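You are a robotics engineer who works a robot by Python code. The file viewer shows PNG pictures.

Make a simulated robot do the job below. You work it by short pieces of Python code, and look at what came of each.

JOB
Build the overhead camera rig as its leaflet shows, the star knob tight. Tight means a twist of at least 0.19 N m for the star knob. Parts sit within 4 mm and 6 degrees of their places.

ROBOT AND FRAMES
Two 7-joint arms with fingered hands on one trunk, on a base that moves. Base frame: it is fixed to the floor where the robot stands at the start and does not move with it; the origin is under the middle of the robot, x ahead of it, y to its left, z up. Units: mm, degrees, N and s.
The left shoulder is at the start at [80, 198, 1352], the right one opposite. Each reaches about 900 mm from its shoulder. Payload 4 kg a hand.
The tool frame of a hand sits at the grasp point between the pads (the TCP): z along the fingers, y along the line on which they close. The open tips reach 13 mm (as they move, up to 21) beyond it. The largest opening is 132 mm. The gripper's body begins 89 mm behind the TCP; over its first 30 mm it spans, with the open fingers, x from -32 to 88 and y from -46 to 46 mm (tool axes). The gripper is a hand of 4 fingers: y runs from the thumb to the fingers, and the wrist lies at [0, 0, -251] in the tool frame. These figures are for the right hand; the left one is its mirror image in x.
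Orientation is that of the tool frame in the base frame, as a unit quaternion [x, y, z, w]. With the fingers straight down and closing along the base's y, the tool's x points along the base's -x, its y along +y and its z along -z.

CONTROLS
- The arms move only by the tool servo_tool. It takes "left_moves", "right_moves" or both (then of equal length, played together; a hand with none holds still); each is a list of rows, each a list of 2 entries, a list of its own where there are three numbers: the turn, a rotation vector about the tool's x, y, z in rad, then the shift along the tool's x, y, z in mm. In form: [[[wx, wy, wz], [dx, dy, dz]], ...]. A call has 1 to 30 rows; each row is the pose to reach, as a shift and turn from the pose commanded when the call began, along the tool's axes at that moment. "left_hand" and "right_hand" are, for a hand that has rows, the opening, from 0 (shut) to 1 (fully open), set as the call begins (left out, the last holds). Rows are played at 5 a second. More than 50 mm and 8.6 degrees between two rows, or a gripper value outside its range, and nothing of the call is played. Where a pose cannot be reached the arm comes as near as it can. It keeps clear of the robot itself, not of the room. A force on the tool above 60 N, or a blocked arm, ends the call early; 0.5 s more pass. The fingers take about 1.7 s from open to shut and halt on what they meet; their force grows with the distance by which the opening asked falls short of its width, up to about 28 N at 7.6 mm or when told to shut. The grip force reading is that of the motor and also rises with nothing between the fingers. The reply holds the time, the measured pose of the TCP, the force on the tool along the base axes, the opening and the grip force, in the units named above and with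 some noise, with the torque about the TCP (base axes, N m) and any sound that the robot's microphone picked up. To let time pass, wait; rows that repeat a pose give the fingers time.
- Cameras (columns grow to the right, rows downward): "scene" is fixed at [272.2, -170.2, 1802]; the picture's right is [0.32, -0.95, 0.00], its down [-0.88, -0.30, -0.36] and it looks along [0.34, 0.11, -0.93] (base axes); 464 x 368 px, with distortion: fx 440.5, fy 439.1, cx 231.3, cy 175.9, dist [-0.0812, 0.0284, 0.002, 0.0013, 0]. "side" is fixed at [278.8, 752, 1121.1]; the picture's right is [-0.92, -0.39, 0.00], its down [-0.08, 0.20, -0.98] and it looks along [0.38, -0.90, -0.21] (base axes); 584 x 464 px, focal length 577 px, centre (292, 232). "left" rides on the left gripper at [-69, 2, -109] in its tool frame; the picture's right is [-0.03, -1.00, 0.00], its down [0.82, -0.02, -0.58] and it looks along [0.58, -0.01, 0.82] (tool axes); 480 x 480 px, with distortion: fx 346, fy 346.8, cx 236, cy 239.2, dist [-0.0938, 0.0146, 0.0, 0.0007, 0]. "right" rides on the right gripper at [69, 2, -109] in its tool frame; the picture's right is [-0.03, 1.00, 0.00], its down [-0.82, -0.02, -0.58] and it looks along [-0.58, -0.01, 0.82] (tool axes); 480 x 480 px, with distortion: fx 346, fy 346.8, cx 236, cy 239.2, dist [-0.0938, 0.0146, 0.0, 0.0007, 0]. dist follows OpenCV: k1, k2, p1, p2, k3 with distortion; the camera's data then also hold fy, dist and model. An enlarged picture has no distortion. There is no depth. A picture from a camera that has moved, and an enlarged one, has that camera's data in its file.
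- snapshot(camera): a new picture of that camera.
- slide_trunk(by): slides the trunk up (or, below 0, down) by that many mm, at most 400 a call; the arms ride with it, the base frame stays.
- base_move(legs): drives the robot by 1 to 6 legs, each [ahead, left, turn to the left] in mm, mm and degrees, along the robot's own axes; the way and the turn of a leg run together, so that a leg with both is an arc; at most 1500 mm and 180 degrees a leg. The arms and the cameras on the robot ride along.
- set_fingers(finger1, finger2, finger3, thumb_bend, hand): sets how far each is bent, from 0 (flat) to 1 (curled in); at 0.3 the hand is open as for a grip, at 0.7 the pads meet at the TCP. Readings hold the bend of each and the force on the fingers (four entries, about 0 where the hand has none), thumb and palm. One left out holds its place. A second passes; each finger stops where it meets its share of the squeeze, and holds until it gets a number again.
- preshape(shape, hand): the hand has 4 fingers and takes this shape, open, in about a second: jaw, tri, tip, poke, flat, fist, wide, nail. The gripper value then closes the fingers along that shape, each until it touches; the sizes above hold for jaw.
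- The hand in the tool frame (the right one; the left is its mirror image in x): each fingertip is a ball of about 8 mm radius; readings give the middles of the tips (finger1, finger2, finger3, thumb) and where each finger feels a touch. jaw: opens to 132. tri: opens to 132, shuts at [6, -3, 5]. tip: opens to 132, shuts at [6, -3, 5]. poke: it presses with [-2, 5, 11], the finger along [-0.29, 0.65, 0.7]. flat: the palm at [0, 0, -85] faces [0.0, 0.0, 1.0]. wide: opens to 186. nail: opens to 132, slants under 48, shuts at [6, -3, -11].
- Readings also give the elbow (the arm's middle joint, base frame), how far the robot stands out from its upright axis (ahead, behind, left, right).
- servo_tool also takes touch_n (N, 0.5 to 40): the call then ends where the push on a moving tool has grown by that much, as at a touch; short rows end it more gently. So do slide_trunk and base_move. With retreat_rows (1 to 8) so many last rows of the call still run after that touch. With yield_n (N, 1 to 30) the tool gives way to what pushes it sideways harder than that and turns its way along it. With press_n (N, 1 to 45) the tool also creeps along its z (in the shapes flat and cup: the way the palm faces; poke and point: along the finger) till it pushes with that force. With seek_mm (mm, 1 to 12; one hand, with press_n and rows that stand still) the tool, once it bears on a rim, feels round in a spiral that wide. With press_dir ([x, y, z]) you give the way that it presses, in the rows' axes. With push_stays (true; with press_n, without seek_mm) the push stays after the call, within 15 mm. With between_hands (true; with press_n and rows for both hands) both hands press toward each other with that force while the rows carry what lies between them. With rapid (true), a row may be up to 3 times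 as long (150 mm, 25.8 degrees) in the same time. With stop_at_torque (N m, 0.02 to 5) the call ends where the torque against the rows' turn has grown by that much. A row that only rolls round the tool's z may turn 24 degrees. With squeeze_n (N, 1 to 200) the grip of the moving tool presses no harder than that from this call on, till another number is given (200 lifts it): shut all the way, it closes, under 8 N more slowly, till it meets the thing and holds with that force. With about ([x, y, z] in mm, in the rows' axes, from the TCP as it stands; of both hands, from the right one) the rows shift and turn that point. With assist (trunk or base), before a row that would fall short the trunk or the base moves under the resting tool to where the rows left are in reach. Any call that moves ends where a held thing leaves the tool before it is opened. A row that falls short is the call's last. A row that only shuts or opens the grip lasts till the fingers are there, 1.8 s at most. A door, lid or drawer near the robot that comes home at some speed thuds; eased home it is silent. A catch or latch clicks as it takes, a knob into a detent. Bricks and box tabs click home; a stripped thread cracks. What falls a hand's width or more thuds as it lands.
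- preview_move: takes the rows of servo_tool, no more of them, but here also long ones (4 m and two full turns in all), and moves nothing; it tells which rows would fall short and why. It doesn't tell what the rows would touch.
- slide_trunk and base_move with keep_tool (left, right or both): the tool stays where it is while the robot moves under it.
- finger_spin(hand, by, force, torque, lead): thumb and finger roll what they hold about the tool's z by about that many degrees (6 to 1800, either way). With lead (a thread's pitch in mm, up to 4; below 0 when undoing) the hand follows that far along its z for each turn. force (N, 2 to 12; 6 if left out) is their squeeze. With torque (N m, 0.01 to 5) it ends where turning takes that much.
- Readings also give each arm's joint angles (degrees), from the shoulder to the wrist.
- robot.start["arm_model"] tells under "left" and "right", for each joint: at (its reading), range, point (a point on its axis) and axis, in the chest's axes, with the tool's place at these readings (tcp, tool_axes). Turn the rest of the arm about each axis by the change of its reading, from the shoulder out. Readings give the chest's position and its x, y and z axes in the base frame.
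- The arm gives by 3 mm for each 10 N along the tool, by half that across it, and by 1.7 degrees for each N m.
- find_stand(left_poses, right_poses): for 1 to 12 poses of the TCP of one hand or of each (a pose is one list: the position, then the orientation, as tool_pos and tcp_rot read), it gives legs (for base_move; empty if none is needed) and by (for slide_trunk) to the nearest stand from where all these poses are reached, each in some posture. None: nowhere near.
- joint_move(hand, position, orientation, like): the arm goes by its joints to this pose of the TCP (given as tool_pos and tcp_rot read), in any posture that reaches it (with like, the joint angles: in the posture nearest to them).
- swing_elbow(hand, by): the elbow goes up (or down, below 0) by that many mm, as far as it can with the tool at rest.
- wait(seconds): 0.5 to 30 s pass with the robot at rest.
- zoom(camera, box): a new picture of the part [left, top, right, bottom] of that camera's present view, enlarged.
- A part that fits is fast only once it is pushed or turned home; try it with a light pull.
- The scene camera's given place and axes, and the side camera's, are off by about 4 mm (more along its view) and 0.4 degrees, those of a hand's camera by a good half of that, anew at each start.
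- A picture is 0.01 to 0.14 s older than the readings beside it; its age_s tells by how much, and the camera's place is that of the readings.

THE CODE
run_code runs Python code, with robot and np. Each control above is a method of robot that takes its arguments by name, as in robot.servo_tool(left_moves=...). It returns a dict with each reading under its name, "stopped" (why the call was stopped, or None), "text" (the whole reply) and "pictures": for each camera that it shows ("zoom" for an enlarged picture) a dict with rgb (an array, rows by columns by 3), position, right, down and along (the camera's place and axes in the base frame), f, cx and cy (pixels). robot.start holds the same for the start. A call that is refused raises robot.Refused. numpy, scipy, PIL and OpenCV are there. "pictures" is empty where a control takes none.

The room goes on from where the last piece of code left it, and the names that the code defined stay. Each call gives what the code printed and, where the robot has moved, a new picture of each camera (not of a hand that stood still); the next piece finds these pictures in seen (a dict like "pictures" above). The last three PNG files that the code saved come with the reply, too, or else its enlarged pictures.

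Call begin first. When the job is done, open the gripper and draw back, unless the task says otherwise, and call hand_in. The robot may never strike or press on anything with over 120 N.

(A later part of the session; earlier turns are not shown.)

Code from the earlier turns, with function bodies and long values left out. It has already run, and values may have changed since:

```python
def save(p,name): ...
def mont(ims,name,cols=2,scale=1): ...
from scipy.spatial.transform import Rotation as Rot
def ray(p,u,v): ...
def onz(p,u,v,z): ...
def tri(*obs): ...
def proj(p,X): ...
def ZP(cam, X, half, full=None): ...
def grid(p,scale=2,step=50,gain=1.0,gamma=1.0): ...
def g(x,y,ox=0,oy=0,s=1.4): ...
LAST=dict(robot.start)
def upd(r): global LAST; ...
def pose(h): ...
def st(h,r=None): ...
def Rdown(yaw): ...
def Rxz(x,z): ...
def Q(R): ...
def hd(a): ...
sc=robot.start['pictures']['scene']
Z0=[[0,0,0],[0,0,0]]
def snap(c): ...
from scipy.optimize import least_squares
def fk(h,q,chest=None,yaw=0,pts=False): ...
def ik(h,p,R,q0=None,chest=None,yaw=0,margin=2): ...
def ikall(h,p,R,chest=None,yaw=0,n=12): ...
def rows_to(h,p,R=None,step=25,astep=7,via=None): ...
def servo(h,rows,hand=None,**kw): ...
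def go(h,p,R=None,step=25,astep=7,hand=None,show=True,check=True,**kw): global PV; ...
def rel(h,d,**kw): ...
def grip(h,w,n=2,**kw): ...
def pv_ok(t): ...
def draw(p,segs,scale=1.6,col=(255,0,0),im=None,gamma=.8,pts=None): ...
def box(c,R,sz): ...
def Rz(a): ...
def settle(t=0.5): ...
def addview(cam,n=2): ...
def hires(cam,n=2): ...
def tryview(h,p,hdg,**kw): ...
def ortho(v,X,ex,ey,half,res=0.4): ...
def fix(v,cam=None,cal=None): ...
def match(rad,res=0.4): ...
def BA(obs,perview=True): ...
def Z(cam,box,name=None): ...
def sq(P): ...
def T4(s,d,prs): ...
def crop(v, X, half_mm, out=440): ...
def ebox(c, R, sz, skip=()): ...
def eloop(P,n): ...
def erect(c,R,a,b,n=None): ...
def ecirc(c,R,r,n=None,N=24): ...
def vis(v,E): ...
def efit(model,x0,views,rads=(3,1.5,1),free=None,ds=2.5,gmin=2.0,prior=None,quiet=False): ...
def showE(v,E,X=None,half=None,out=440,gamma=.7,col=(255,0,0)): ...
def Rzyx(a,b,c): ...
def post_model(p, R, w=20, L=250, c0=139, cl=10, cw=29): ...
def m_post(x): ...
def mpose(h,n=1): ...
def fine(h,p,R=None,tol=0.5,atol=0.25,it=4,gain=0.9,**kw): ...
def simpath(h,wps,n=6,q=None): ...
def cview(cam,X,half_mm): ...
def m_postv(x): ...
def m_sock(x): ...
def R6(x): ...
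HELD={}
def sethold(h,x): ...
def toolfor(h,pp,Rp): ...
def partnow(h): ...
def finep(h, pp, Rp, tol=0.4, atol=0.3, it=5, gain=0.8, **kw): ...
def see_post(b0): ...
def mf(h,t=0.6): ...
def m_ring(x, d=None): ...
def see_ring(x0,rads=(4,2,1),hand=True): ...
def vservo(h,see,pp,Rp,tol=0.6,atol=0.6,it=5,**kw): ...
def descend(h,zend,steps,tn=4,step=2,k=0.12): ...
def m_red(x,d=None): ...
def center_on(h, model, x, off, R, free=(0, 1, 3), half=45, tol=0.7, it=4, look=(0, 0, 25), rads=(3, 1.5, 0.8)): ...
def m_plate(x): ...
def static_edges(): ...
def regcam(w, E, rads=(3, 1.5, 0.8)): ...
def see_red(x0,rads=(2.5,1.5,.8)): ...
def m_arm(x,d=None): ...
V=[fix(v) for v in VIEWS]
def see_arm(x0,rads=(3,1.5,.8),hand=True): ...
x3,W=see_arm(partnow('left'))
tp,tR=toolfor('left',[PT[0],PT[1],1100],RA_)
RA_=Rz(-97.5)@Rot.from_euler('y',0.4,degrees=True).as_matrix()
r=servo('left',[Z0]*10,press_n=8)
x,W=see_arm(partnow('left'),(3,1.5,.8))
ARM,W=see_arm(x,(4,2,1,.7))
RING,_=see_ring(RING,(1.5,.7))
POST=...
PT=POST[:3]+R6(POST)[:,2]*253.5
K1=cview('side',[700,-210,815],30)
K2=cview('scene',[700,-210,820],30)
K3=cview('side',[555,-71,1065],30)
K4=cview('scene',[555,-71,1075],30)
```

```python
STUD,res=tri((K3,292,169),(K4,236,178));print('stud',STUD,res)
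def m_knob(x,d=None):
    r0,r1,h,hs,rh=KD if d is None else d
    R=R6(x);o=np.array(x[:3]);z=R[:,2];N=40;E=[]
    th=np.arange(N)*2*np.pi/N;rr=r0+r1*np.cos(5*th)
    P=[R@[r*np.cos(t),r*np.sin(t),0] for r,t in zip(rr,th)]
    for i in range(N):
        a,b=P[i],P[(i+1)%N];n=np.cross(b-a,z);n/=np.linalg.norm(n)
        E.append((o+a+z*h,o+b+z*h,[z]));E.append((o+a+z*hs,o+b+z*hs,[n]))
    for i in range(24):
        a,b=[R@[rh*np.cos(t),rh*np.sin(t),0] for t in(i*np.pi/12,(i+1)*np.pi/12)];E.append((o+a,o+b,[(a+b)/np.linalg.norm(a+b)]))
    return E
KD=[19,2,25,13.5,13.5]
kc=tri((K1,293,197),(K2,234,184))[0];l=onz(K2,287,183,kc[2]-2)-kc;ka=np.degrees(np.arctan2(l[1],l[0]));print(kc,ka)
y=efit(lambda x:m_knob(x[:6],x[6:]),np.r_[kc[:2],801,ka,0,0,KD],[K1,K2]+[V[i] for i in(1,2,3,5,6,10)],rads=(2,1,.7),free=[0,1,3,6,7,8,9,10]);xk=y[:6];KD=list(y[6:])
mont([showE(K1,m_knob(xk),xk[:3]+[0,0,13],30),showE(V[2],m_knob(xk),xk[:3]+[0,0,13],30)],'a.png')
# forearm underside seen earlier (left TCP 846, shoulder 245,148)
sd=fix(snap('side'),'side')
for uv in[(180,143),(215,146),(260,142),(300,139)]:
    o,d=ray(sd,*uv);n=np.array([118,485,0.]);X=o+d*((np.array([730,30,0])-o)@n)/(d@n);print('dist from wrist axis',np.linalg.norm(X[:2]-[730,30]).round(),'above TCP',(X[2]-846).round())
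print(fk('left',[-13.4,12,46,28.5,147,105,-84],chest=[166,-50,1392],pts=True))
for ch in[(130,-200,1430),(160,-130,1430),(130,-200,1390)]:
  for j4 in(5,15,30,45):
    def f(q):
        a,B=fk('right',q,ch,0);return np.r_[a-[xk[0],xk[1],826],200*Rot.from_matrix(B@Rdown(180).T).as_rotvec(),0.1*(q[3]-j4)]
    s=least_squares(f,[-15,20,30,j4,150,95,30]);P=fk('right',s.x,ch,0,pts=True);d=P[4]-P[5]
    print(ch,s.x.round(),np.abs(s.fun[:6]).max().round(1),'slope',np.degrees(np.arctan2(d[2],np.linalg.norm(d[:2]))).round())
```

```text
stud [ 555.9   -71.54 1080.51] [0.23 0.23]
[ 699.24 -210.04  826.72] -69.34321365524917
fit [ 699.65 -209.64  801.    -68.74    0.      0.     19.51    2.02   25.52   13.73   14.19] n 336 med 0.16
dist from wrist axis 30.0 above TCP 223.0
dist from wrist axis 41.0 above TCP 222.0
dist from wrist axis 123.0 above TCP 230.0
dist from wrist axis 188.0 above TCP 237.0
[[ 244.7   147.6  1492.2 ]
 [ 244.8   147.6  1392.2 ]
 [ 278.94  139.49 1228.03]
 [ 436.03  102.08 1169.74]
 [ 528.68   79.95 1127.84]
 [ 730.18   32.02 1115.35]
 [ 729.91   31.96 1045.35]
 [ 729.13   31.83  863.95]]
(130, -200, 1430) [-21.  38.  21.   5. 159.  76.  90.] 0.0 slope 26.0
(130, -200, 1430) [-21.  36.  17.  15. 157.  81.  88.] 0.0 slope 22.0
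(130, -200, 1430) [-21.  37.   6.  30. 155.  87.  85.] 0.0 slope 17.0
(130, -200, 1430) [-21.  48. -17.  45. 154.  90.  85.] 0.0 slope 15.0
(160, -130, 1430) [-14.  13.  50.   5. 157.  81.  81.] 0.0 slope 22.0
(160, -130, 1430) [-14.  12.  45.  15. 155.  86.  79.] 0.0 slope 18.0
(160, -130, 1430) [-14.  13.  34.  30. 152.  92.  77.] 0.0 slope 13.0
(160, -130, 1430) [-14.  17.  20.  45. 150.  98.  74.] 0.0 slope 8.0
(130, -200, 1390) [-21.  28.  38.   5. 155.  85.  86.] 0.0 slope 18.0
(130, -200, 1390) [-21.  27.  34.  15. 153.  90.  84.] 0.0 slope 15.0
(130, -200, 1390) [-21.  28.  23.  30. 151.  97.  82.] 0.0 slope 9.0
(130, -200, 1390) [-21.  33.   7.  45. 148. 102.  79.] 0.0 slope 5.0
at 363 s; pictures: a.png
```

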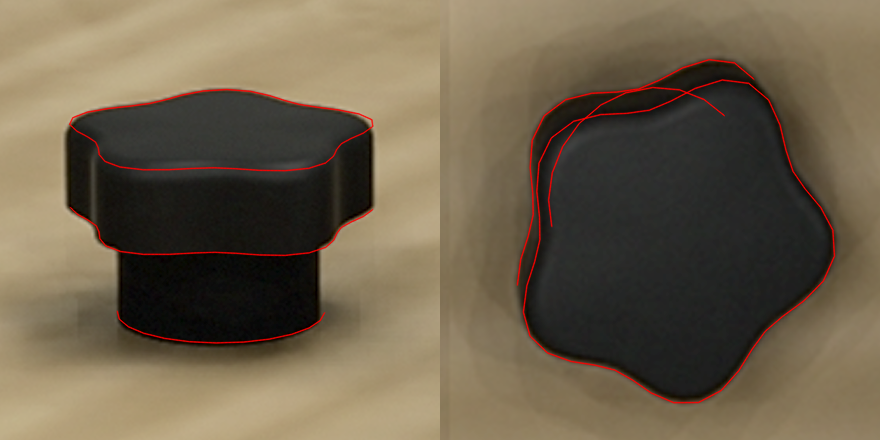

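```python
r0=robot.start['pictures']['right'];print('leg foot',onz(r0,155,65,0),onz(sc,297,318,0))
l0=robot.start['pictures']['left']
for z in(150,250): print([onz(l0,u,v,z)[:2].round().tolist() for u,v in[(285,100),(365,150),(198,150),(345,112),(215,110)]])
print(np.round([fk('left',LAST['left_joint angles'])[0],fk('right',LAST['right_joint angles'])[0]]))
# knob: a lobe along tool y
for k in range(10): print((xk[3]+90+36*k+180)%360-180,end=' ')
```

```text
leg foot [ 439.67 -392.43    0.  ] [ 441.46 -384.9     0.  ]
[[216.0, -10.0], [83.0, -261.0], [67.0, 230.0], [190.0, -180.0], [183.0, 180.0]]
[[238.0, 5.0], [120.0, -221.0], [105.0, 220.0], [216.0, -148.0], [209.0, 175.0]]
[[ 519.  151. 1125.]
 [ 468. -408. 1072.]]
21.260127994989546 57.260127994989546 93.26012799498955 129.26012799498955 165.26012799498955 -158.73987200501045 -122.73987200501045 -86.73987200501045 -50.739872005010454 -14.739872005010511
at 363 s; pictures: none, as the robot has not moved
```

```python
r=upd(robot.base_move(legs=[[170,-55,0]]));print(r['stopped'],r['robot x, y, heading'],r['chest position'])
Rk=Rdown(-50.74)
go('right',[700,-340,1000],Rk,hand=0.42,show=False)
go('right',[xk[0],xk[1]-10,930],Rk,step=15)
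def forearm(h):
    P=fk(h,LAST[h+'_joint angles'],pts=True);d=P[4]-P[5];print('slope',np.degrees(np.arctan2(d[2],np.linalg.norm(d[:2]))).round(1),'elbow',LAST[h+'_elbow'],'chest',LAST['chest position'])
forearm('right')
r=upd(robot.swing_elbow(hand='right',by=60));st('right');forearm('right')
```

```text
None [147.9, -155.1, 0.1] [155.5, -155.9, 1429.3]
  !! off by 5.200961449578343
right t 370.1 stop: None | pos [ 699.9 -219.3  929. ] x [0.637, -0.771, -0.002] z [-0.005, -0.002, -1.0] 
   F [-0.1, -0.6, 0.8] M [-0.03, -0.01, -0.02] w 55.7 gf 0.2 ff [0.1, 0.0, 0.1, 0.1, 0.0, 0.0] q [-15.8, 6.4, 49.5, 37.6, 142.1, 114.8, -61.7]
slope -3.4 elbow [401.0, -301.9, 1197.0] chest [154.1, -154.0, 1428.5]
right t 371.1 stop: None | pos [ 700.1 -219.4  929.5] x [0.637, -0.771, -0.003] z [-0.004, -0.0, -1.0] 
   F [0.1, -0.9, -0.4] M [0.0, 0.04, -0.04] w 55.7 gf 0.2 ff [0.0, 0.0, 0.0, 0.0, 0.0, 0.1] q [-15.8, 5.2, 69.2, 8.6, 149.4, 99.8, -54.5]
slope 7.1 elbow [406.7, -301.8, 1254.6] chest [154.2, -152.9, 1433.3]
at 371 s; pictures: scene, right, left, side
```

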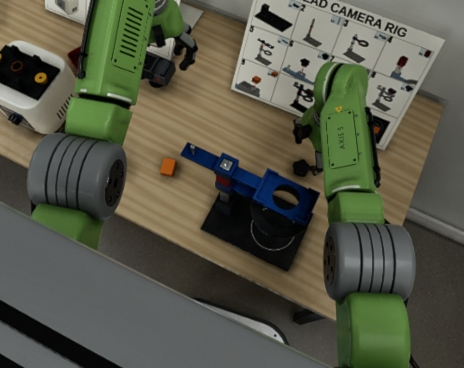

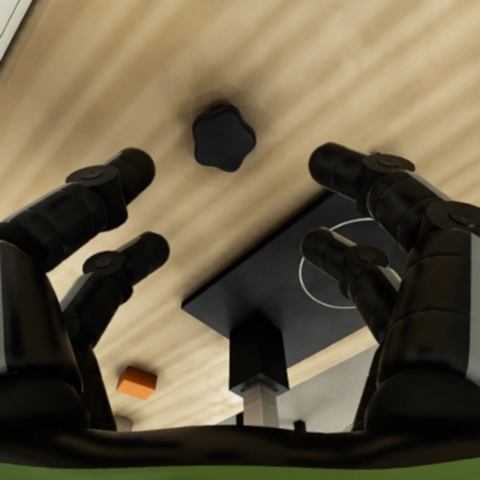

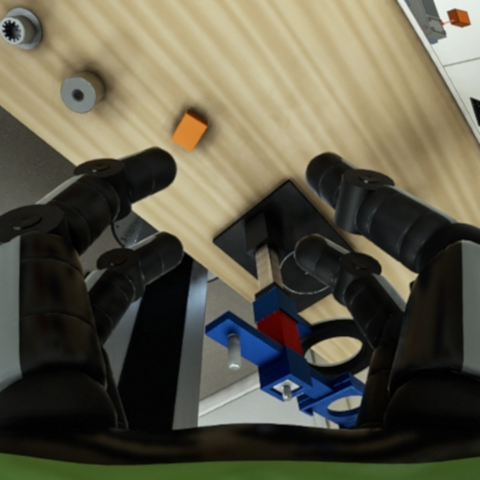

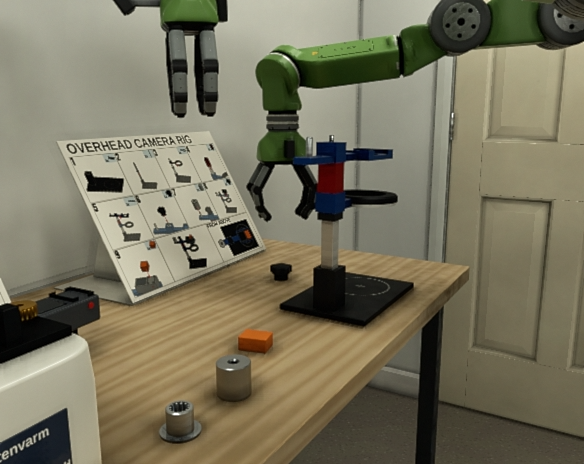

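```python
go('right',[xk[0],xk[1],865],Rk,step=10,touch_n=4);forearm('right')
r=upd(robot.swing_elbow(hand='right',by=25));forearm('right')
x2,w=center_on('right',m_knob,xk,np.array([0,0,55.]),Rk,half=40,tol=1.5,it=3,look=(0,0,20));forearm('right')
mont([showE(w,m_knob(x2)),cview('side',[600,-220,1060],130)['rgb']],'a.png')
```

```text
right t 374.1 stop: None | pos [ 698.9 -208.6  863.6] x [0.63, -0.776, -0.001] z [0.001, 0.002, -1.0] 
   F [-0.2, 0.1, -0.5] M [-0.01, -0.02, 0.02] w 55.7 gf 0.1 ff [0.1, 0.1, 0.1, 0.0, 0.0, 0.0] q [-16.9, 9.5, 54.6, 14.5, 152.0, 93.8, -50.2]
slope 11.5 elbow [417.0, -294.7, 1211.1] chest [154.4, -153.6, 1418.1]
slope 16.2 elbow [425.4, -292.7, 1235.9] chest [154.5, -154.2, 1434.1]
  err [ 0.72 -2.14 -7.6 ] [-0.1   0.05  0.19]
  err [ 0.13  0.87 -0.8 ] [-0.21  0.1   0.19]
slope 15.6 elbow [425.7, -296.4, 1224.3] chest [155.1, -153.5, 1425.8]
at 377 s; pictures: scene, right, side, a.png
```

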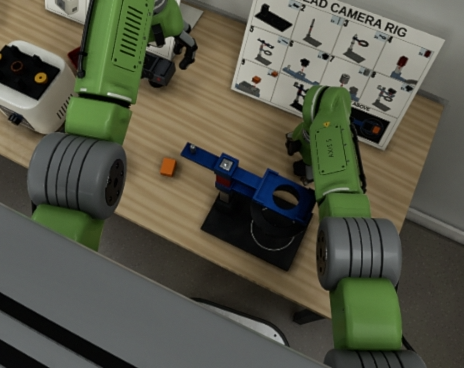

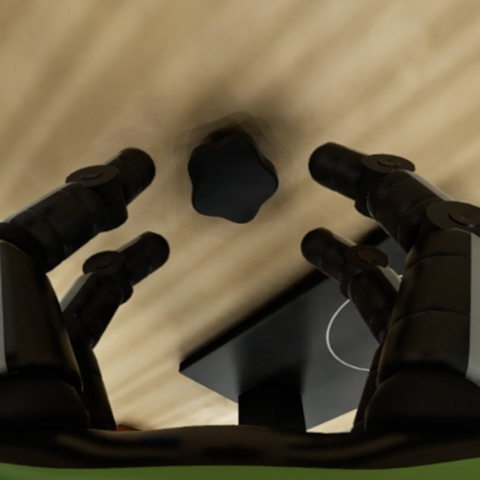

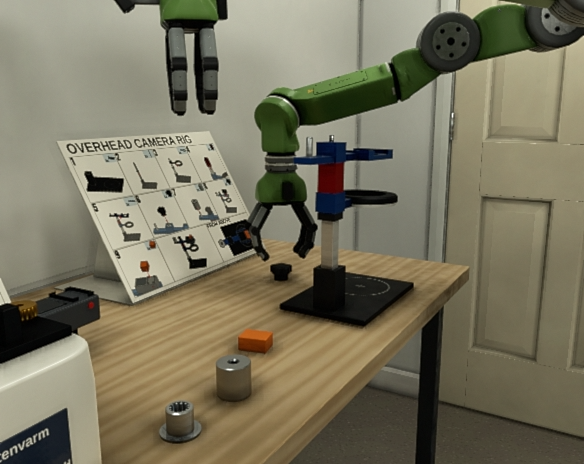

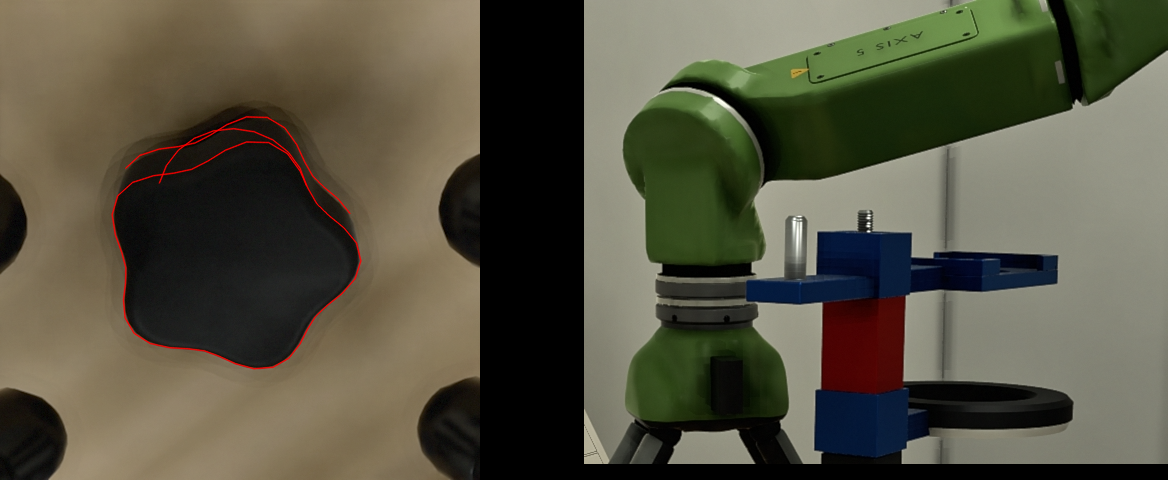

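```python
x2,w=center_on('right',m_knob,x2,np.array([0,0,24.3]),Rk,half=40,tol=0.9,it=5,look=(0,0,20));forearm('right')
r=grip('right',0.0,n=8,squeeze_n=16);st('right');print(r['right_fingertips'],r.get('right_touch'))
rel('right',[0,0,25],step=5,show=False);print(mf('right'),LAST['right_finger forces'])
p,R=pose('right');x0=np.r_[p-[0,0,24.3],x2[3:]]
w=cview('right',x0[:3]+[0,0,20],40);ws=cview('side',x0[:3]+[0,0,15],30)
x3=efit(m_knob,x0,[w,ws],rads=(3,1.5,.8));sethold('right',x3)
mont([showE(w,m_knob(x3),gamma=.5),showE(ws,m_knob(x3),gamma=.5)],'a.png')
```

```text
err [  0.15   0.87 -31.5 ] [-0.21  0.1   0.19]
  err [-1.05  1.14  1.1 ] [-0.21  0.1   0.19]
  err [ 1.32 -0.81 -0.4 ] [-0.21  0.1   0.19]
  err [-0.32 -1.    0.8 ] [-0.21  0.1   0.19]
  err [ 0.29  1.19 -2.2 ] [-0.21  0.1   0.19]
slope 14.7 elbow [421.0, -295.1, 1189.0] chest [154.2, -153.7, 1408.3]
right t 386.0 stop: None | pos [ 700.6 -211.   825.4] x [0.63, -0.776, -0.002] z [0.002, 0.004, -1.0] 
   F [0.8, 0.5, -1.1] M [0.02, 0.03, 0.0] w 17.8 gf 15.7 ff [12.8, 14.0, 15.1, 0.0, 12.4, 0.0] q [-16.7, 12.9, 46.5, 16.0, 153.8, 89.5, -48.7]
[[17.7, 15.1, 4.0], [-18.4, 16.1, 4.2], [-18.3, -16.3, 4.1], [19.7, -13.1, 4.4]] [[15.3, 11.7, 4.4], [-15.6, 12.9, 4.6], [-14.3, -13.5, 5.1], [15.3, -10.7, 4.5]]
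[ 0.35 -0.37 -0.13] [13.0, 14.0, 14.9, 0.1, 12.4, 0.0]
fit [ 698.48 -211.08  826.04  -67.39   -1.75   -1.01] n 80 med 0.15
in hand [-0.5   1.35 24.06]
at 388 s; pictures: scene, right, side, a.png
```

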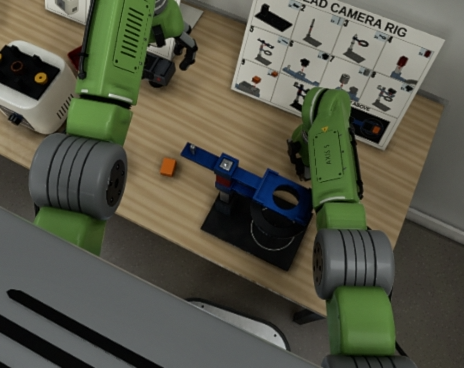

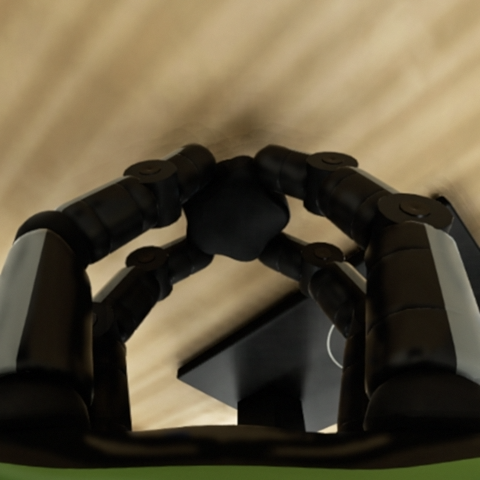

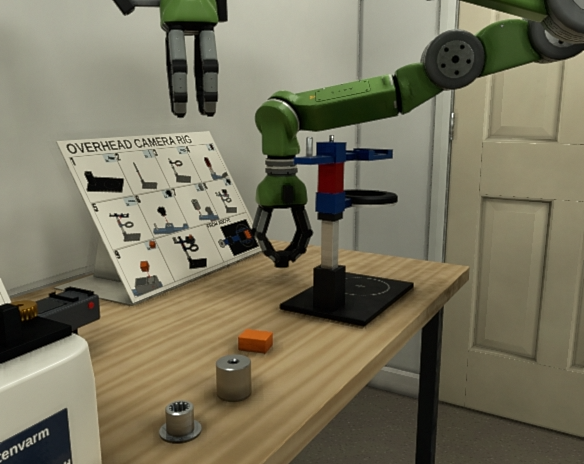

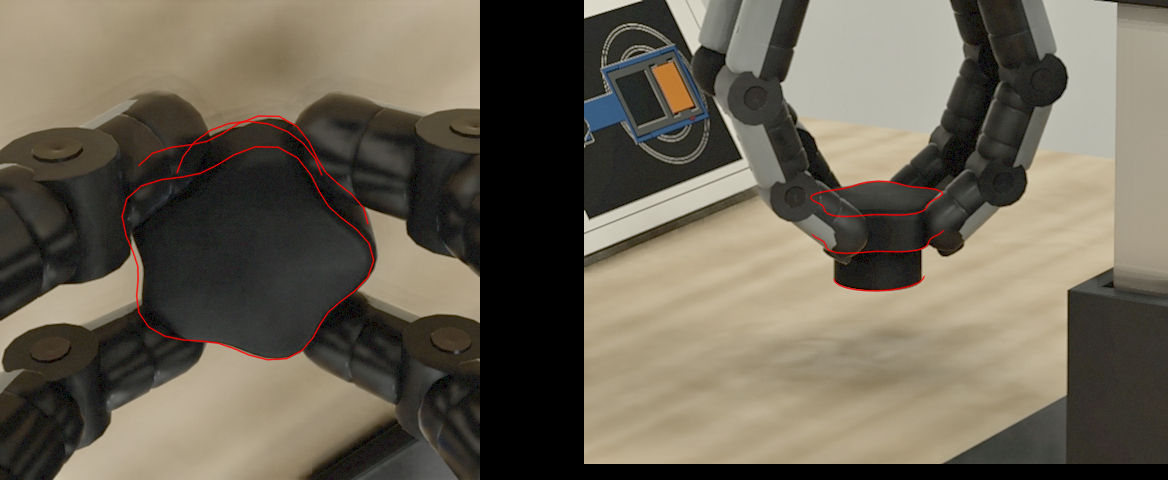

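```python
go('right',[715,-225,1000],Rk,step=15,show=False)
go('right',[735,-225,1135],Rk,step=15,show=False)
r=upd(robot.base_move(legs=[[-175,15,0]]));print(r['stopped'],r['robot x, y, heading'],r['chest position'])
if LAST['chest position'][2]<1420: upd(robot.slide_trunk(by=1428-LAST['chest position'][2]))
st('right');st('left')
a=np.radians(35);hdg=-10
RL=Rxz(hd(hdg)*np.cos(a)+[0,0,np.sin(a)],hd(hdg)*np.sin(a)-[0,0,np.cos(a)])
simpath('left',[([470,130,1120],Rdown(-60)),([400,-35,1050],RL)],n=3)
```

```text
None [-21.4, -140.3, 0.0] [-22.0, -137.8, 1408.6]
right t 396.2 stop: None | pos [ 562.8 -208.9 1154.9] x [0.632, -0.775, 0.001] z [-0.001, -0.002, -1.0] 
   F [0.3, -0.1, -1.0] M [0.0, -0.04, -0.01] w 17.5 gf 15.7 ff [13.8, 15.5, 15.7, 0.0, 13.5, 0.0] q [-14.4, 21.7, 83.2, 2.8, 127.8, 137.5, -77.0]
left t 396.2 stop: None | pos [ 517.1  111.8 1142.6] x [-0.789, -0.614, 0.008] z [0.004, -0.018, -1.0] 
   F [-0.5, -0.8, -1.7] M [0.02, 0.02, -0.03] w 46.6 gf 0.0 ff [0.1, 0.0, 0.0, 0.0, 0.1, 0.1] q [7.2, -0.2, 95.4, 17.7, 120.9, 148.0, -119.0]
[  8  -6  93  28 115 154 -98] 0.0
[  9 -10  91  37 109 161 -77] 0.0
[ 10 -15  92  41 108 162 -52] 0.0
[  6 -25  72  80 118 159 -26] 0.0
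[ -2 -30  50 109 136 136  17] 0.0
[-19 -35  34 124 141 107  64] 0.0
at 396 s; pictures: scene, right, left, side
```

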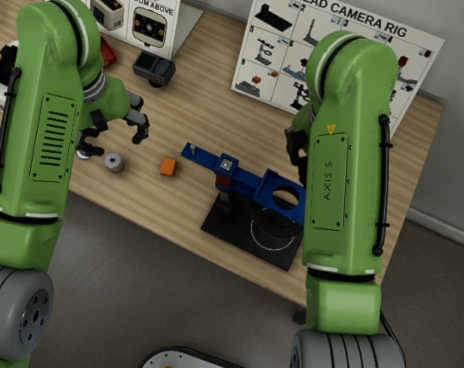

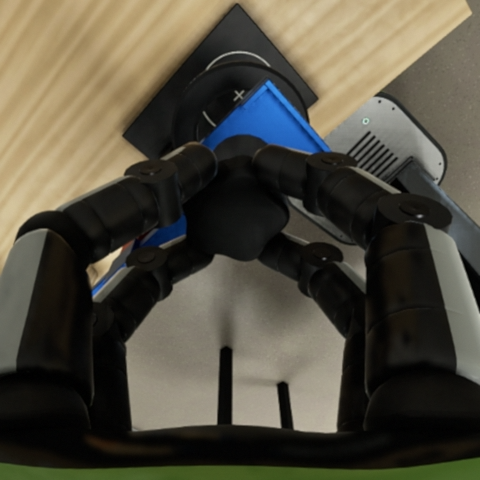

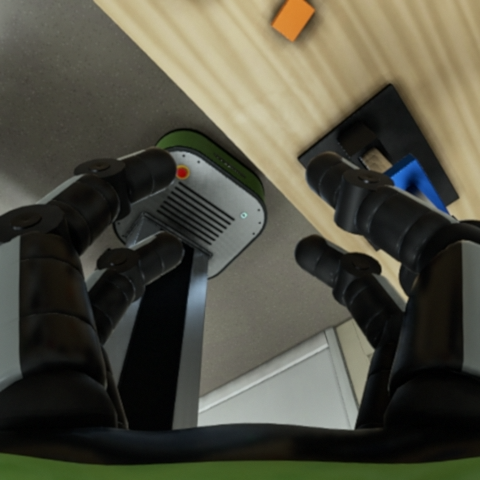

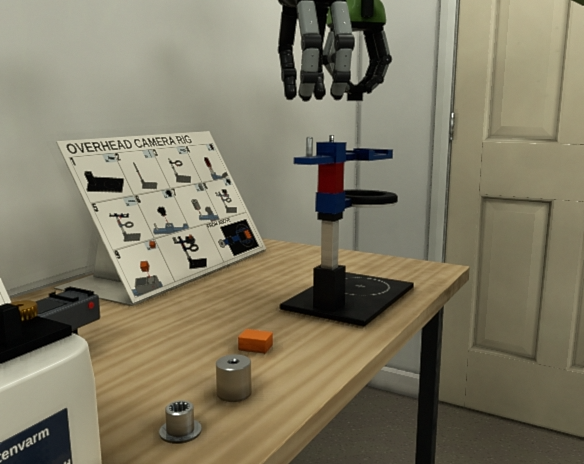

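```python
go('left',[470,130,1115],Rdown(-60),show=False)
go('left',[395,-30,1050],RL,hand=0.8,step=15)
go('right',[STUD[0],STUD[1],1128],Rdown(-10),step=15,touch_n=4)
go('right',None,Rdown(25),show=False);st('right')
wl=cview('left',[556,-71,1090],40);ws=cview('side',[556,-71,1090],30)
mont([grid(wl,1,gamma=.6),grid(ws,1,gamma=.6)],'a.png')
```

```text
!! off by 3.9064049969249908
left t 402.7 stop: None | pos [ 393.   -29.6 1049.6] x [0.805, -0.142, 0.576] z [0.567, -0.099, -0.818] 
   F [-0.2, 0.0, -0.8] M [-0.02, -0.05, -0.01] w 104.0 gf 0.0 ff [0.0, 0.1, 0.0, 0.1, 0.0, 0.0] q [-18.3, -37.5, 35.3, 125.7, 140.9, 107.4, 62.6]
right t 408.9 stop: None | pos [ 555.4  -70.7 1127.2] x [0.985, -0.175, 0.004] z [0.004, -0.004, -1.0] 
   F [0.2, 0.3, -0.1] M [-0.02, 0.01, -0.06] w 17.4 gf 15.6 ff [14.4, 15.8, 16.4, 0.0, 14.2, 0.0] q [-28.3, 35.0, 60.5, 11.4, 128.8, 135.7, -102.7]
right t 410.6 stop: None | pos [ 555.7  -70.7 1126.7] x [0.906, 0.424, 0.0] z [0.0, 0.0, -1.0] 
   F [0.3, -0.5, -0.3] M [0.02, -0.02, 0.01] w 17.4 gf 16.0 ff [14.6, 16.1, 16.6, 0.1, 14.4, 0.0] q [-28.1, 35.7, 58.9, 13.6, 127.1, 138.5, -139.9]
at 411 s; pictures: scene, right, left, side, a.png
```

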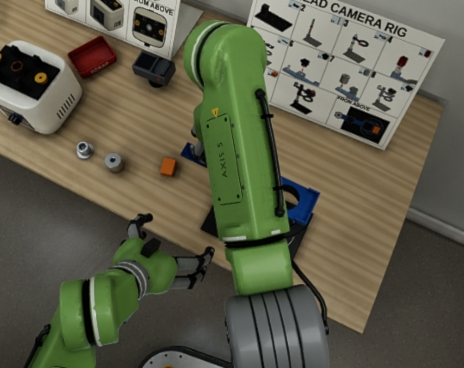

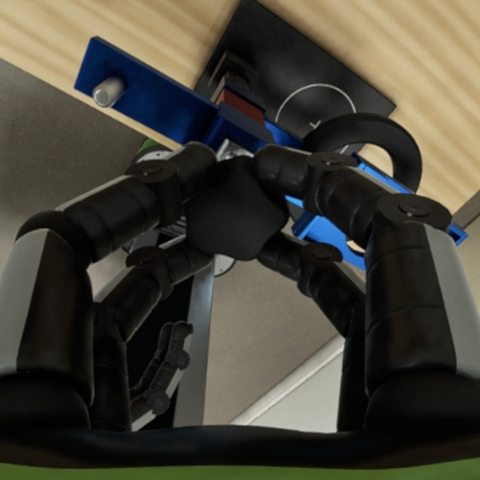

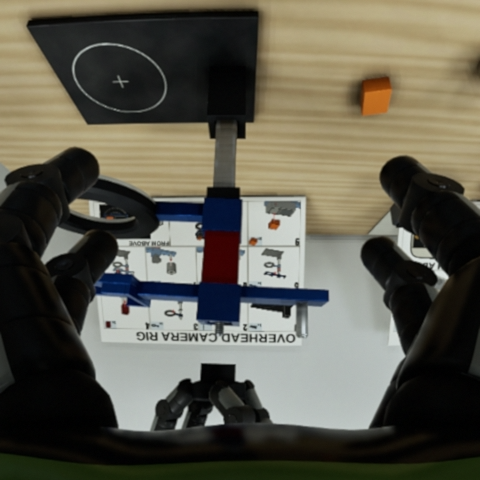

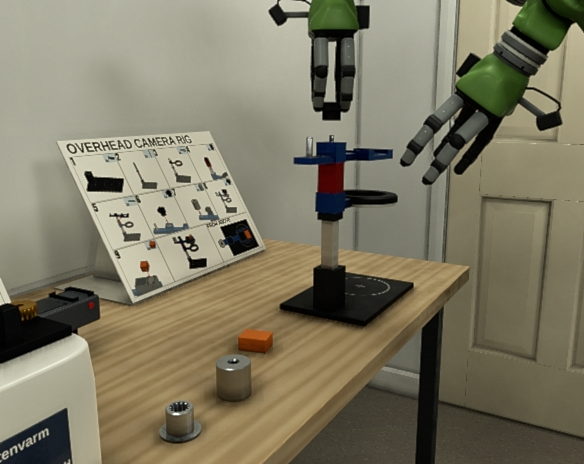

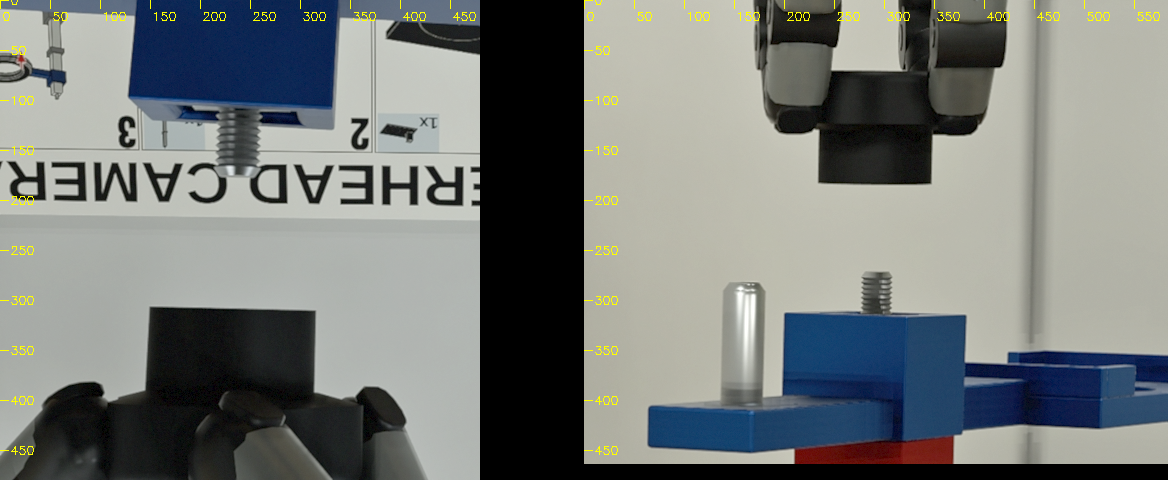

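```python
def ecyl(o,R,r,h0,h1,views,rims=(0,),rr=None):
    # outline of a cylinder as each of the (two) views sees it
    o=np.array(o,float);z=R[:,2];E=[];rr=r if rr is None else rr
    ds=[(v['position']-o)/np.linalg.norm(v['position']-o) for v in views]
    for i,v in enumerate(views):
        n=ds[i]-(ds[1-i] if len(views)==2 else 0)
        t=v['position']-o;up=t@z;t=t-z*up;D=np.linalg.norm(t);t/=D;s=np.cross(z,t);c=r/D
        for sg in(1,-1):
            e=t*r*c+sg*s*r*np.sqrt(1-c*c);E.append((o+e+z*h0,o+e+z*h1,[n]))
        for h in rims:
            sgn=(1 if up>h else -1)*(1 if h<=h0 else -1)
            an=np.radians(np.linspace(-60,60,7));P=[o+z*h+rr*(sgn*t*np.cos(a)+s*np.sin(a)) for a in an]
            E+=[(P[k],P[k+1],[n]) for k in range(6)]
    return E
def regcam3(w,E,rads=(3,1.5,.8),ds=1.0):
    A=np.stack([w['right'],w['down']],1)
    def mod(x): return [(a+A@x,b+A@x,n) for a,b,n in E]
    x=efit(mod,[0,0.],[w],rads=rads,quiet=True,ds=ds);v=dict(w);v['position']=w['position']-A@x;v.pop('raw',None);return v,-A@x
def see_knob(x0,rads=(3,1.5,.6),show=False,hub=(1.5,10)):
    wl=cview('left',[556,-71,1082],36);ws=cview('side',[556,-71,1085],30)
    wl,d=regcam3(wl,m_arm(ARM)[:12]+ecyl(STUD,np.eye(3),3.7,-9,-2,[wl],rims=()))
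    W=[ws,wl];m=lambda x:ecyl(x[:3],R6(x),14.1,*hub,W)
    x=efit(m,x0,W,rads=rads,free=[0,1,2,4,5],ds=.8)
    if show: mont([showE(w,m(x)+ecyl(STUD,np.eye(3),3.7,-9,0,W,rims=())+m_arm(ARM)[:12],gamma=.6) for w in W],'a.png')
    return x,W
x0=partnow('right');x0[4:]=0
x,W=see_knob(x0,show=True);sethold('right',x)
print(np.degrees(Rot.from_matrix(HELD['right'][1]).apply([0,0,1])[:2]))
```

```text
fit [ 556.33  -71.94 1101.79    8.57    0.93    0.43] n 104 med 0.04
in hand [ 0.05  1.39 24.91]
[0.14 1.02]
at 411 s; pictures: a.png
```

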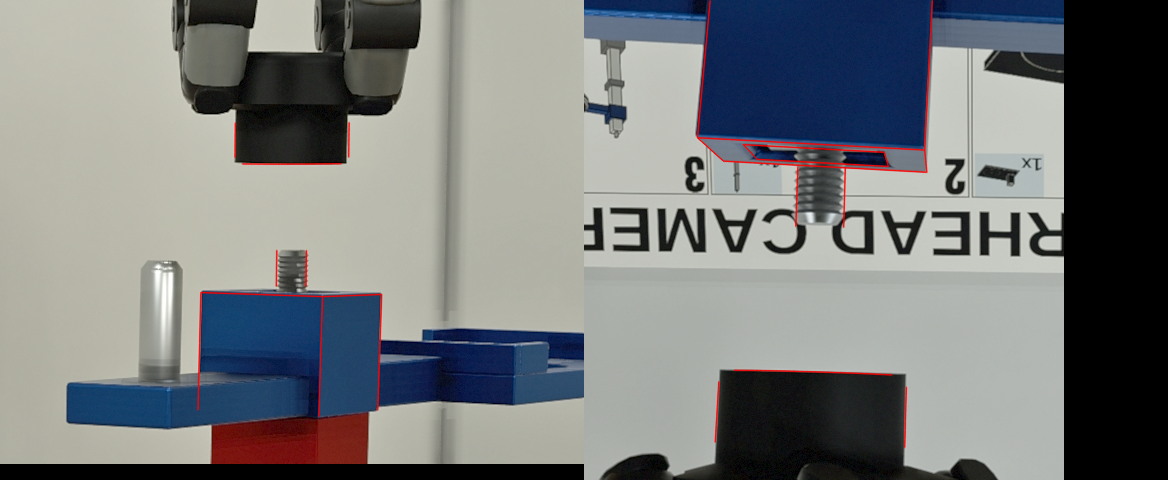

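```python
def roll_rows(deg,step=20,dz=0):
    n=int(np.ceil(abs(deg)/step));return [[[0,0,np.radians(deg*k/n)],[0,0,dz*k/n]] for k in range(1,n+1)]
ms=[]
for d in(90,90,90):
    r=servo('right',roll_rows(d));x0=partnow('right');x,W=see_knob(x0);sethold('right',x)
    print(LAST['right_tool_pos'],LAST['right_joint angles'],np.degrees(HELD['right'][1][:2,2]));ms.append(HELD['right'])
r=servo('right',roll_rows(-270));x,W=see_knob(partnow('right'));sethold('right',x);ms.append(HELD['right']);print(LAST['right_tool_pos'],LAST['right_joint angles'],np.degrees(HELD['right'][1][:2,2]))
ECC=np.mean([m[0] for m in ms],0);AX=np.mean([m[1][:,2] for m in ms],0);print(ECC,np.degrees(AX[:2]))
```

```text
fit [ 557.12  -71.67 1102.35  -81.35   -0.63    0.21] n 117 med 0.06
in hand [ 1.56 -1.08 24.74]
[555.6, -70.8, 1127.1] [-28.0, 36.6, 47.0, 30.5, 117.0, 151.6, -60.2] [ 0.09 -0.36]
fit [ 557.55  -72.54 1102.58 -171.33    0.02   -0.95] n 108 med 0.03
in hand [-1.24 -2.32 24.61]
[555.5, -71.0, 1127.2] [-28.0, 36.2, 46.3, 31.7, 116.9, 151.7, 29.7] [-0.83 -0.12]
fit [ 556.28  -73.43 1102.17   98.81    2.57   -1.08] n 103 med 0.08
in hand [-2.6  -0.78 24.93]
[555.9, -70.7, 1127.1] [-28.1, 36.1, 46.2, 32.1, 116.6, 152.0, 119.3] [-1.83  2.06]
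fit [ 556.57  -72.46 1103.02    8.6     1.16    0.23] n 108 med 0.07
in hand [-0.2   1.82 24.27]
[556.1, -70.8, 1127.3] [-28.0, 35.1, 58.5, 14.6, 127.4, 138.5, -139.9] [-0.28  0.91]
[-0.62 -0.59 24.64] [-0.71  0.62]
at 418 s; pictures: scene, side, 946_zoom.png, 949_zoom.png, 951_zoom.png
```

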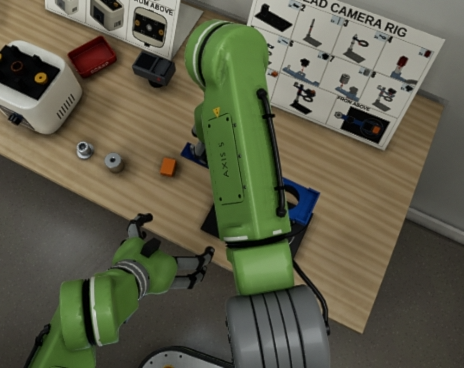

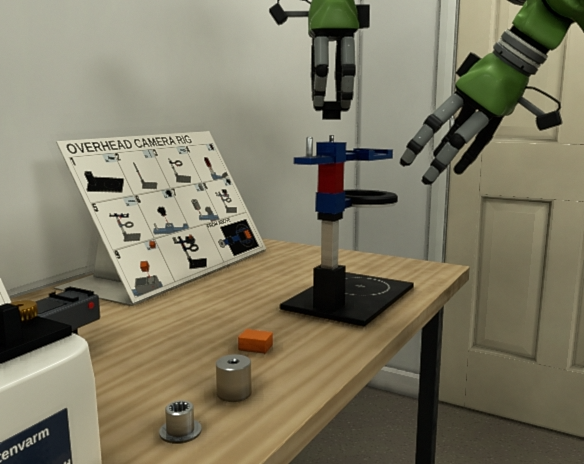

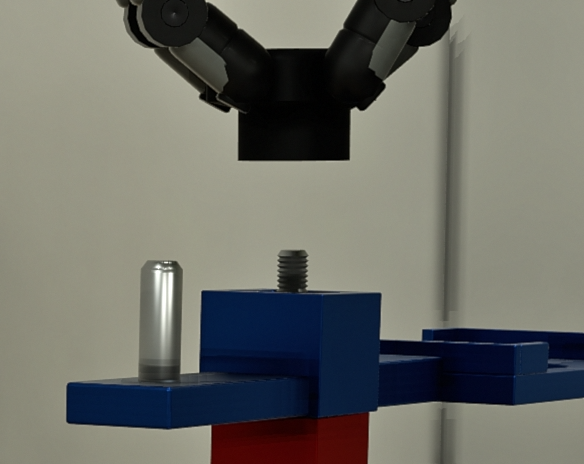

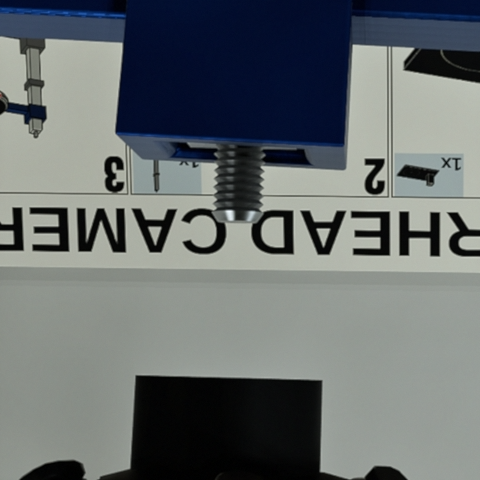

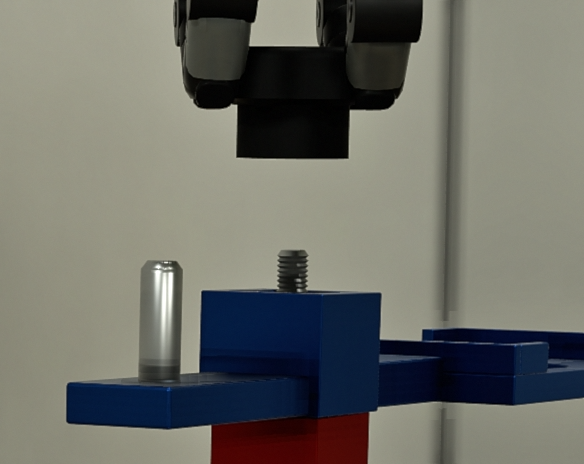

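```python
r=servo('right',roll_rows(180));x,W=see_knob(partnow('right'));sethold('right',x)
AXP=Rot.from_euler('xy',[0.4,0.15],degrees=True).as_matrix()
def align_knob(z,tol=0.45,it=7):
    for k in range(it):
        x,W=see_knob(partnow('right'));sethold('right',x);p,R=pose('right')
        e=np.r_[STUD[:2],z]-x[:3];ax=R@AX;wv=np.cross(-ax if ax[2]<0 else ax,AXP[:,2]);print('   err',e,'tilt',np.degrees(wv))
        if (np.linalg.norm(e[:2])<tol and abs(e[2])<1.2) or k==it-1: break
        if np.linalg.norm(wv)<np.radians(.5) or k>2: wv=wv*0
        d=R.T@(e*(0.75 if np.linalg.norm(e)<4 else 1));n=int(max(1,np.linalg.norm(d)//3));wl=R.T@wv*0.6
        rows=[[(wl*i/n).tolist(),(d*i/n).tolist()] for i in range(1,n+1)]
        r=servo('right',rows+[rows[-1]]*2,touch_n=3,about=[0,0,24.6])
        if r['stopped']: print(r['stopped'])
    return x
x=align_knob(1083);st('right')
x,W=see_knob(x,show=True)
```

```text
fit [ 557.16  -72.29 1101.74 -171.65   -0.6    -1.57] n 114 med 0.07
in hand [ 1.58 -1.56 24.95]
fit [ 557.18  -72.31 1101.75 -171.66   -0.58   -1.56] n 114 med 0.06
in hand [ 1.56 -1.59 24.95]
   err [ -1.28   0.77 -18.75] tilt [ 1.07 -0.4  -0.01]
fit [ 556.22  -71.61 1083.19 -171.32   -1.31    0.37] n 103 med 0.11
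in hand [ 1.2  -2.61 25.58]
   err [-0.32  0.07 -0.19] tilt [ 0.68 -0.24 -0.  ]
right t 422.5 stop: None | pos [ 556.2  -69.  1108.8] x [-0.905, -0.425, -0.004] z [-0.0, 0.01, -1.0] 
   F [0.6, 0.4, -0.2] M [0.01, -0.01, -0.02] w 17.5 gf 16.3 ff [15.6, 16.7, 17.8, 0.0, 15.4, 0.1] q [-28.0, 34.3, 43.3, 35.5, 120.5, 147.9, 32.9]
fit [ 556.19  -71.59 1083.16 -171.32   -1.62    0.14] n 101 med 0.1
at 423 s; pictures: scene, right, side, a.png
```

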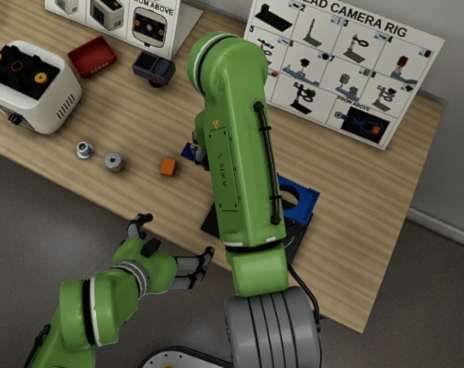

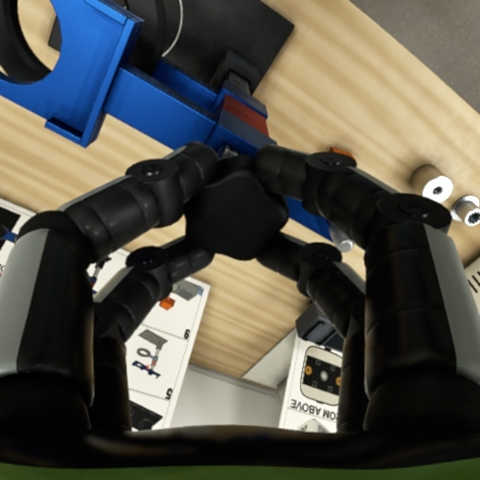

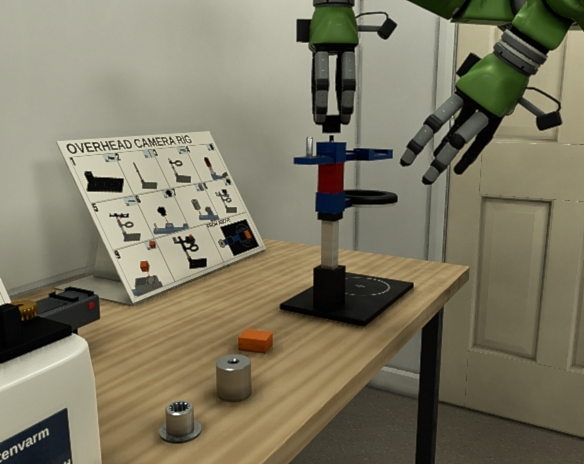

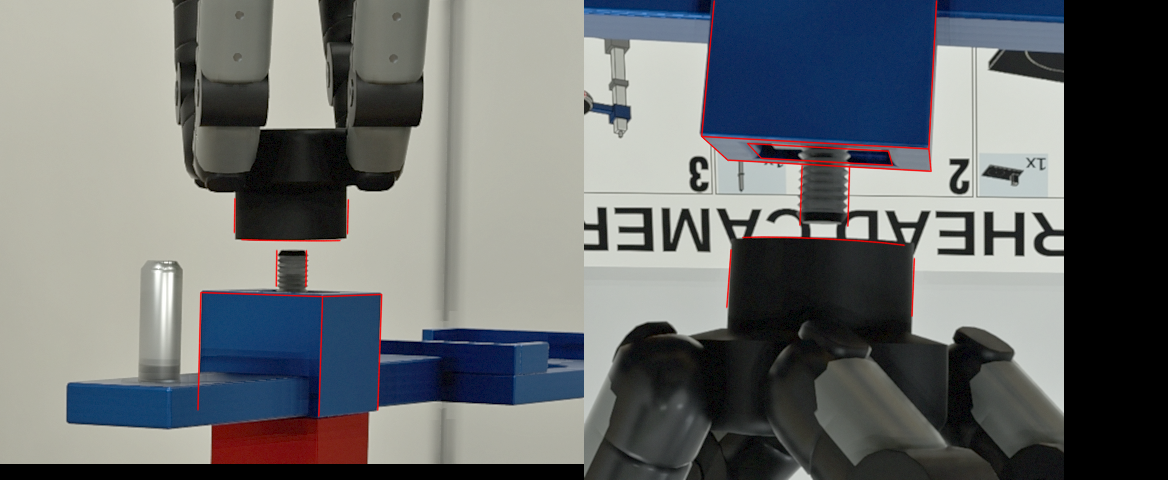

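```python
def sounds(r):
    return [l for l in r['text'].split('\n') if not any(l.startswith(k) for k in('left_','right_','time','trunk','robot x','stands','chest','right joints','left joints'))]
r=servo('right',[Z0]*12,press_n=3);st('right');print(sounds(r),r.get('right_mean force'))
x,W=see_knob(partnow('right'),show=True)
```

```text
right t 425.1 stop: None | pos [ 554.9  -69.3 1099.2] x [-0.905, -0.425, -0.008] z [0.003, 0.013, -1.0] 
   F [0.2, -0.6, 2.9] M [0.0, -0.03, 0.02] w 17.5 gf 15.7 ff [15.9, 16.9, 18.8, 0.0, 16.1, 0.1] q [-28.0, 33.8, 41.9, 36.9, 121.6, 146.6, 34.0]
[] [-0.18, -0.23, 1.01]
fit [ 556.41  -71.74 1074.86 -171.3    -0.26    1.97] n 103 med 0.1
at 425 s; pictures: scene, right, side, a.png
```

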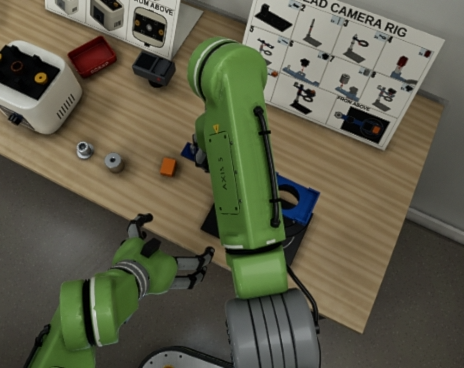

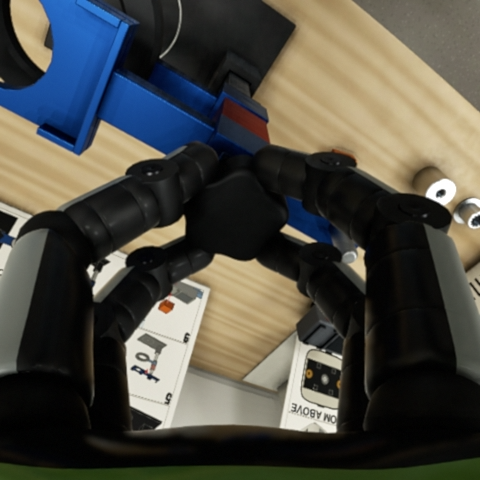

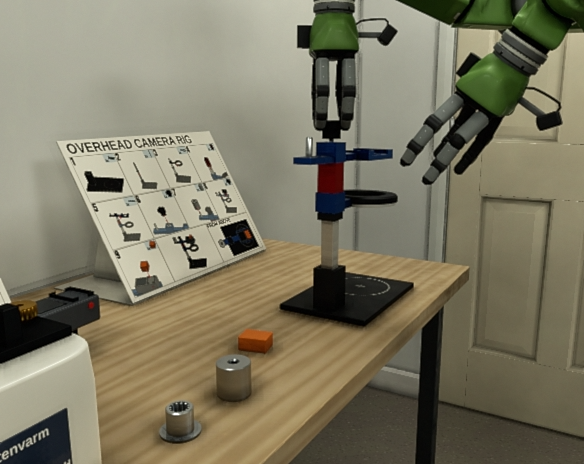

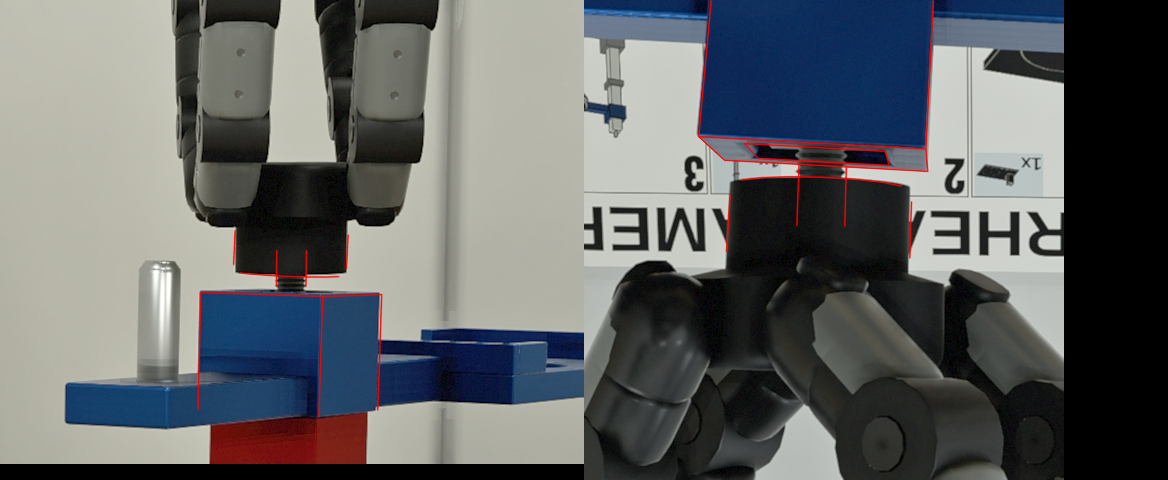

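```python
AB=[-0.5,-0.5,24.6]
def rep(r):
    print('t',r['time'],'stop',r['stopped'],'pos',r['right_tool_pos'],'F',r['right_force'],'M',r['right_moment'],'j7',r['right_joint angles'][6],'ff',r['right_finger forces'],sounds(r))
r=servo('right',roll_rows(-180,12),press_n=3,about=AB,stop_at_torque=0.15);rep(r)
x,W=see_knob(np.r_[x[:4],0,0])
for k in range(2):
    r=servo('right',roll_rows(144,10),press_n=3,about=AB,stop_at_torque=0.15);rep(r)
    x,W=see_knob(np.r_[x[:4],0,0],show=True)
    if r['stopped']: break
```

```text
t 426.1 stop stopped in row 3 (right hand): the torque grew by the amount asked; the commanded pose is now the measured one pos [555.5, -68.8, 1100.8] F [0.5, 2.6, -0.5] M [0.03, -0.01, 0.02] j7 26.4 ff [19.2, 25.6, 21.1, 0.0, 25.3, 0.0] ['stopped in row 3 (right hand): the torque grew by the amount asked; the commanded pose is now the measured one']
fit [ 556.27  -71.97 1074.93 -171.3    -0.13    2.16] n 93 med 0.08
t 429.6 stop None pos [557.2, -69.2, 1100.9] F [-0.2, -1.0, 3.3] M [-0.12, 0.13, 0.05] j7 153.3 ff [19.0, 24.5, 24.0, 0.0, 25.8, 0.0] []
fit [ 556.99  -71.86 1074.25 -171.3     0.54    2.52] n 89 med 0.1
t 430.5 stop None pos [557.8, -69.6, 1099.7] F [-0.8, -0.5, 1.6] M [-0.11, 0.13, 0.03] j7 171.4 ff [19.2, 24.3, 24.3, 0.0, 25.6, 0.0] ['right hand out of reach, approached as far as the arm can: row 2 (row 2: joint 6, 7 at its end (1 is at the shoulder); short by 0.0 mm and 0.0 degrees)']
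fit [ 557.9   -71.99 1074.2  -171.3     0.26    2.39] n 91 med 0.1
at 430 s; pictures: scene, right, side, a.png
```

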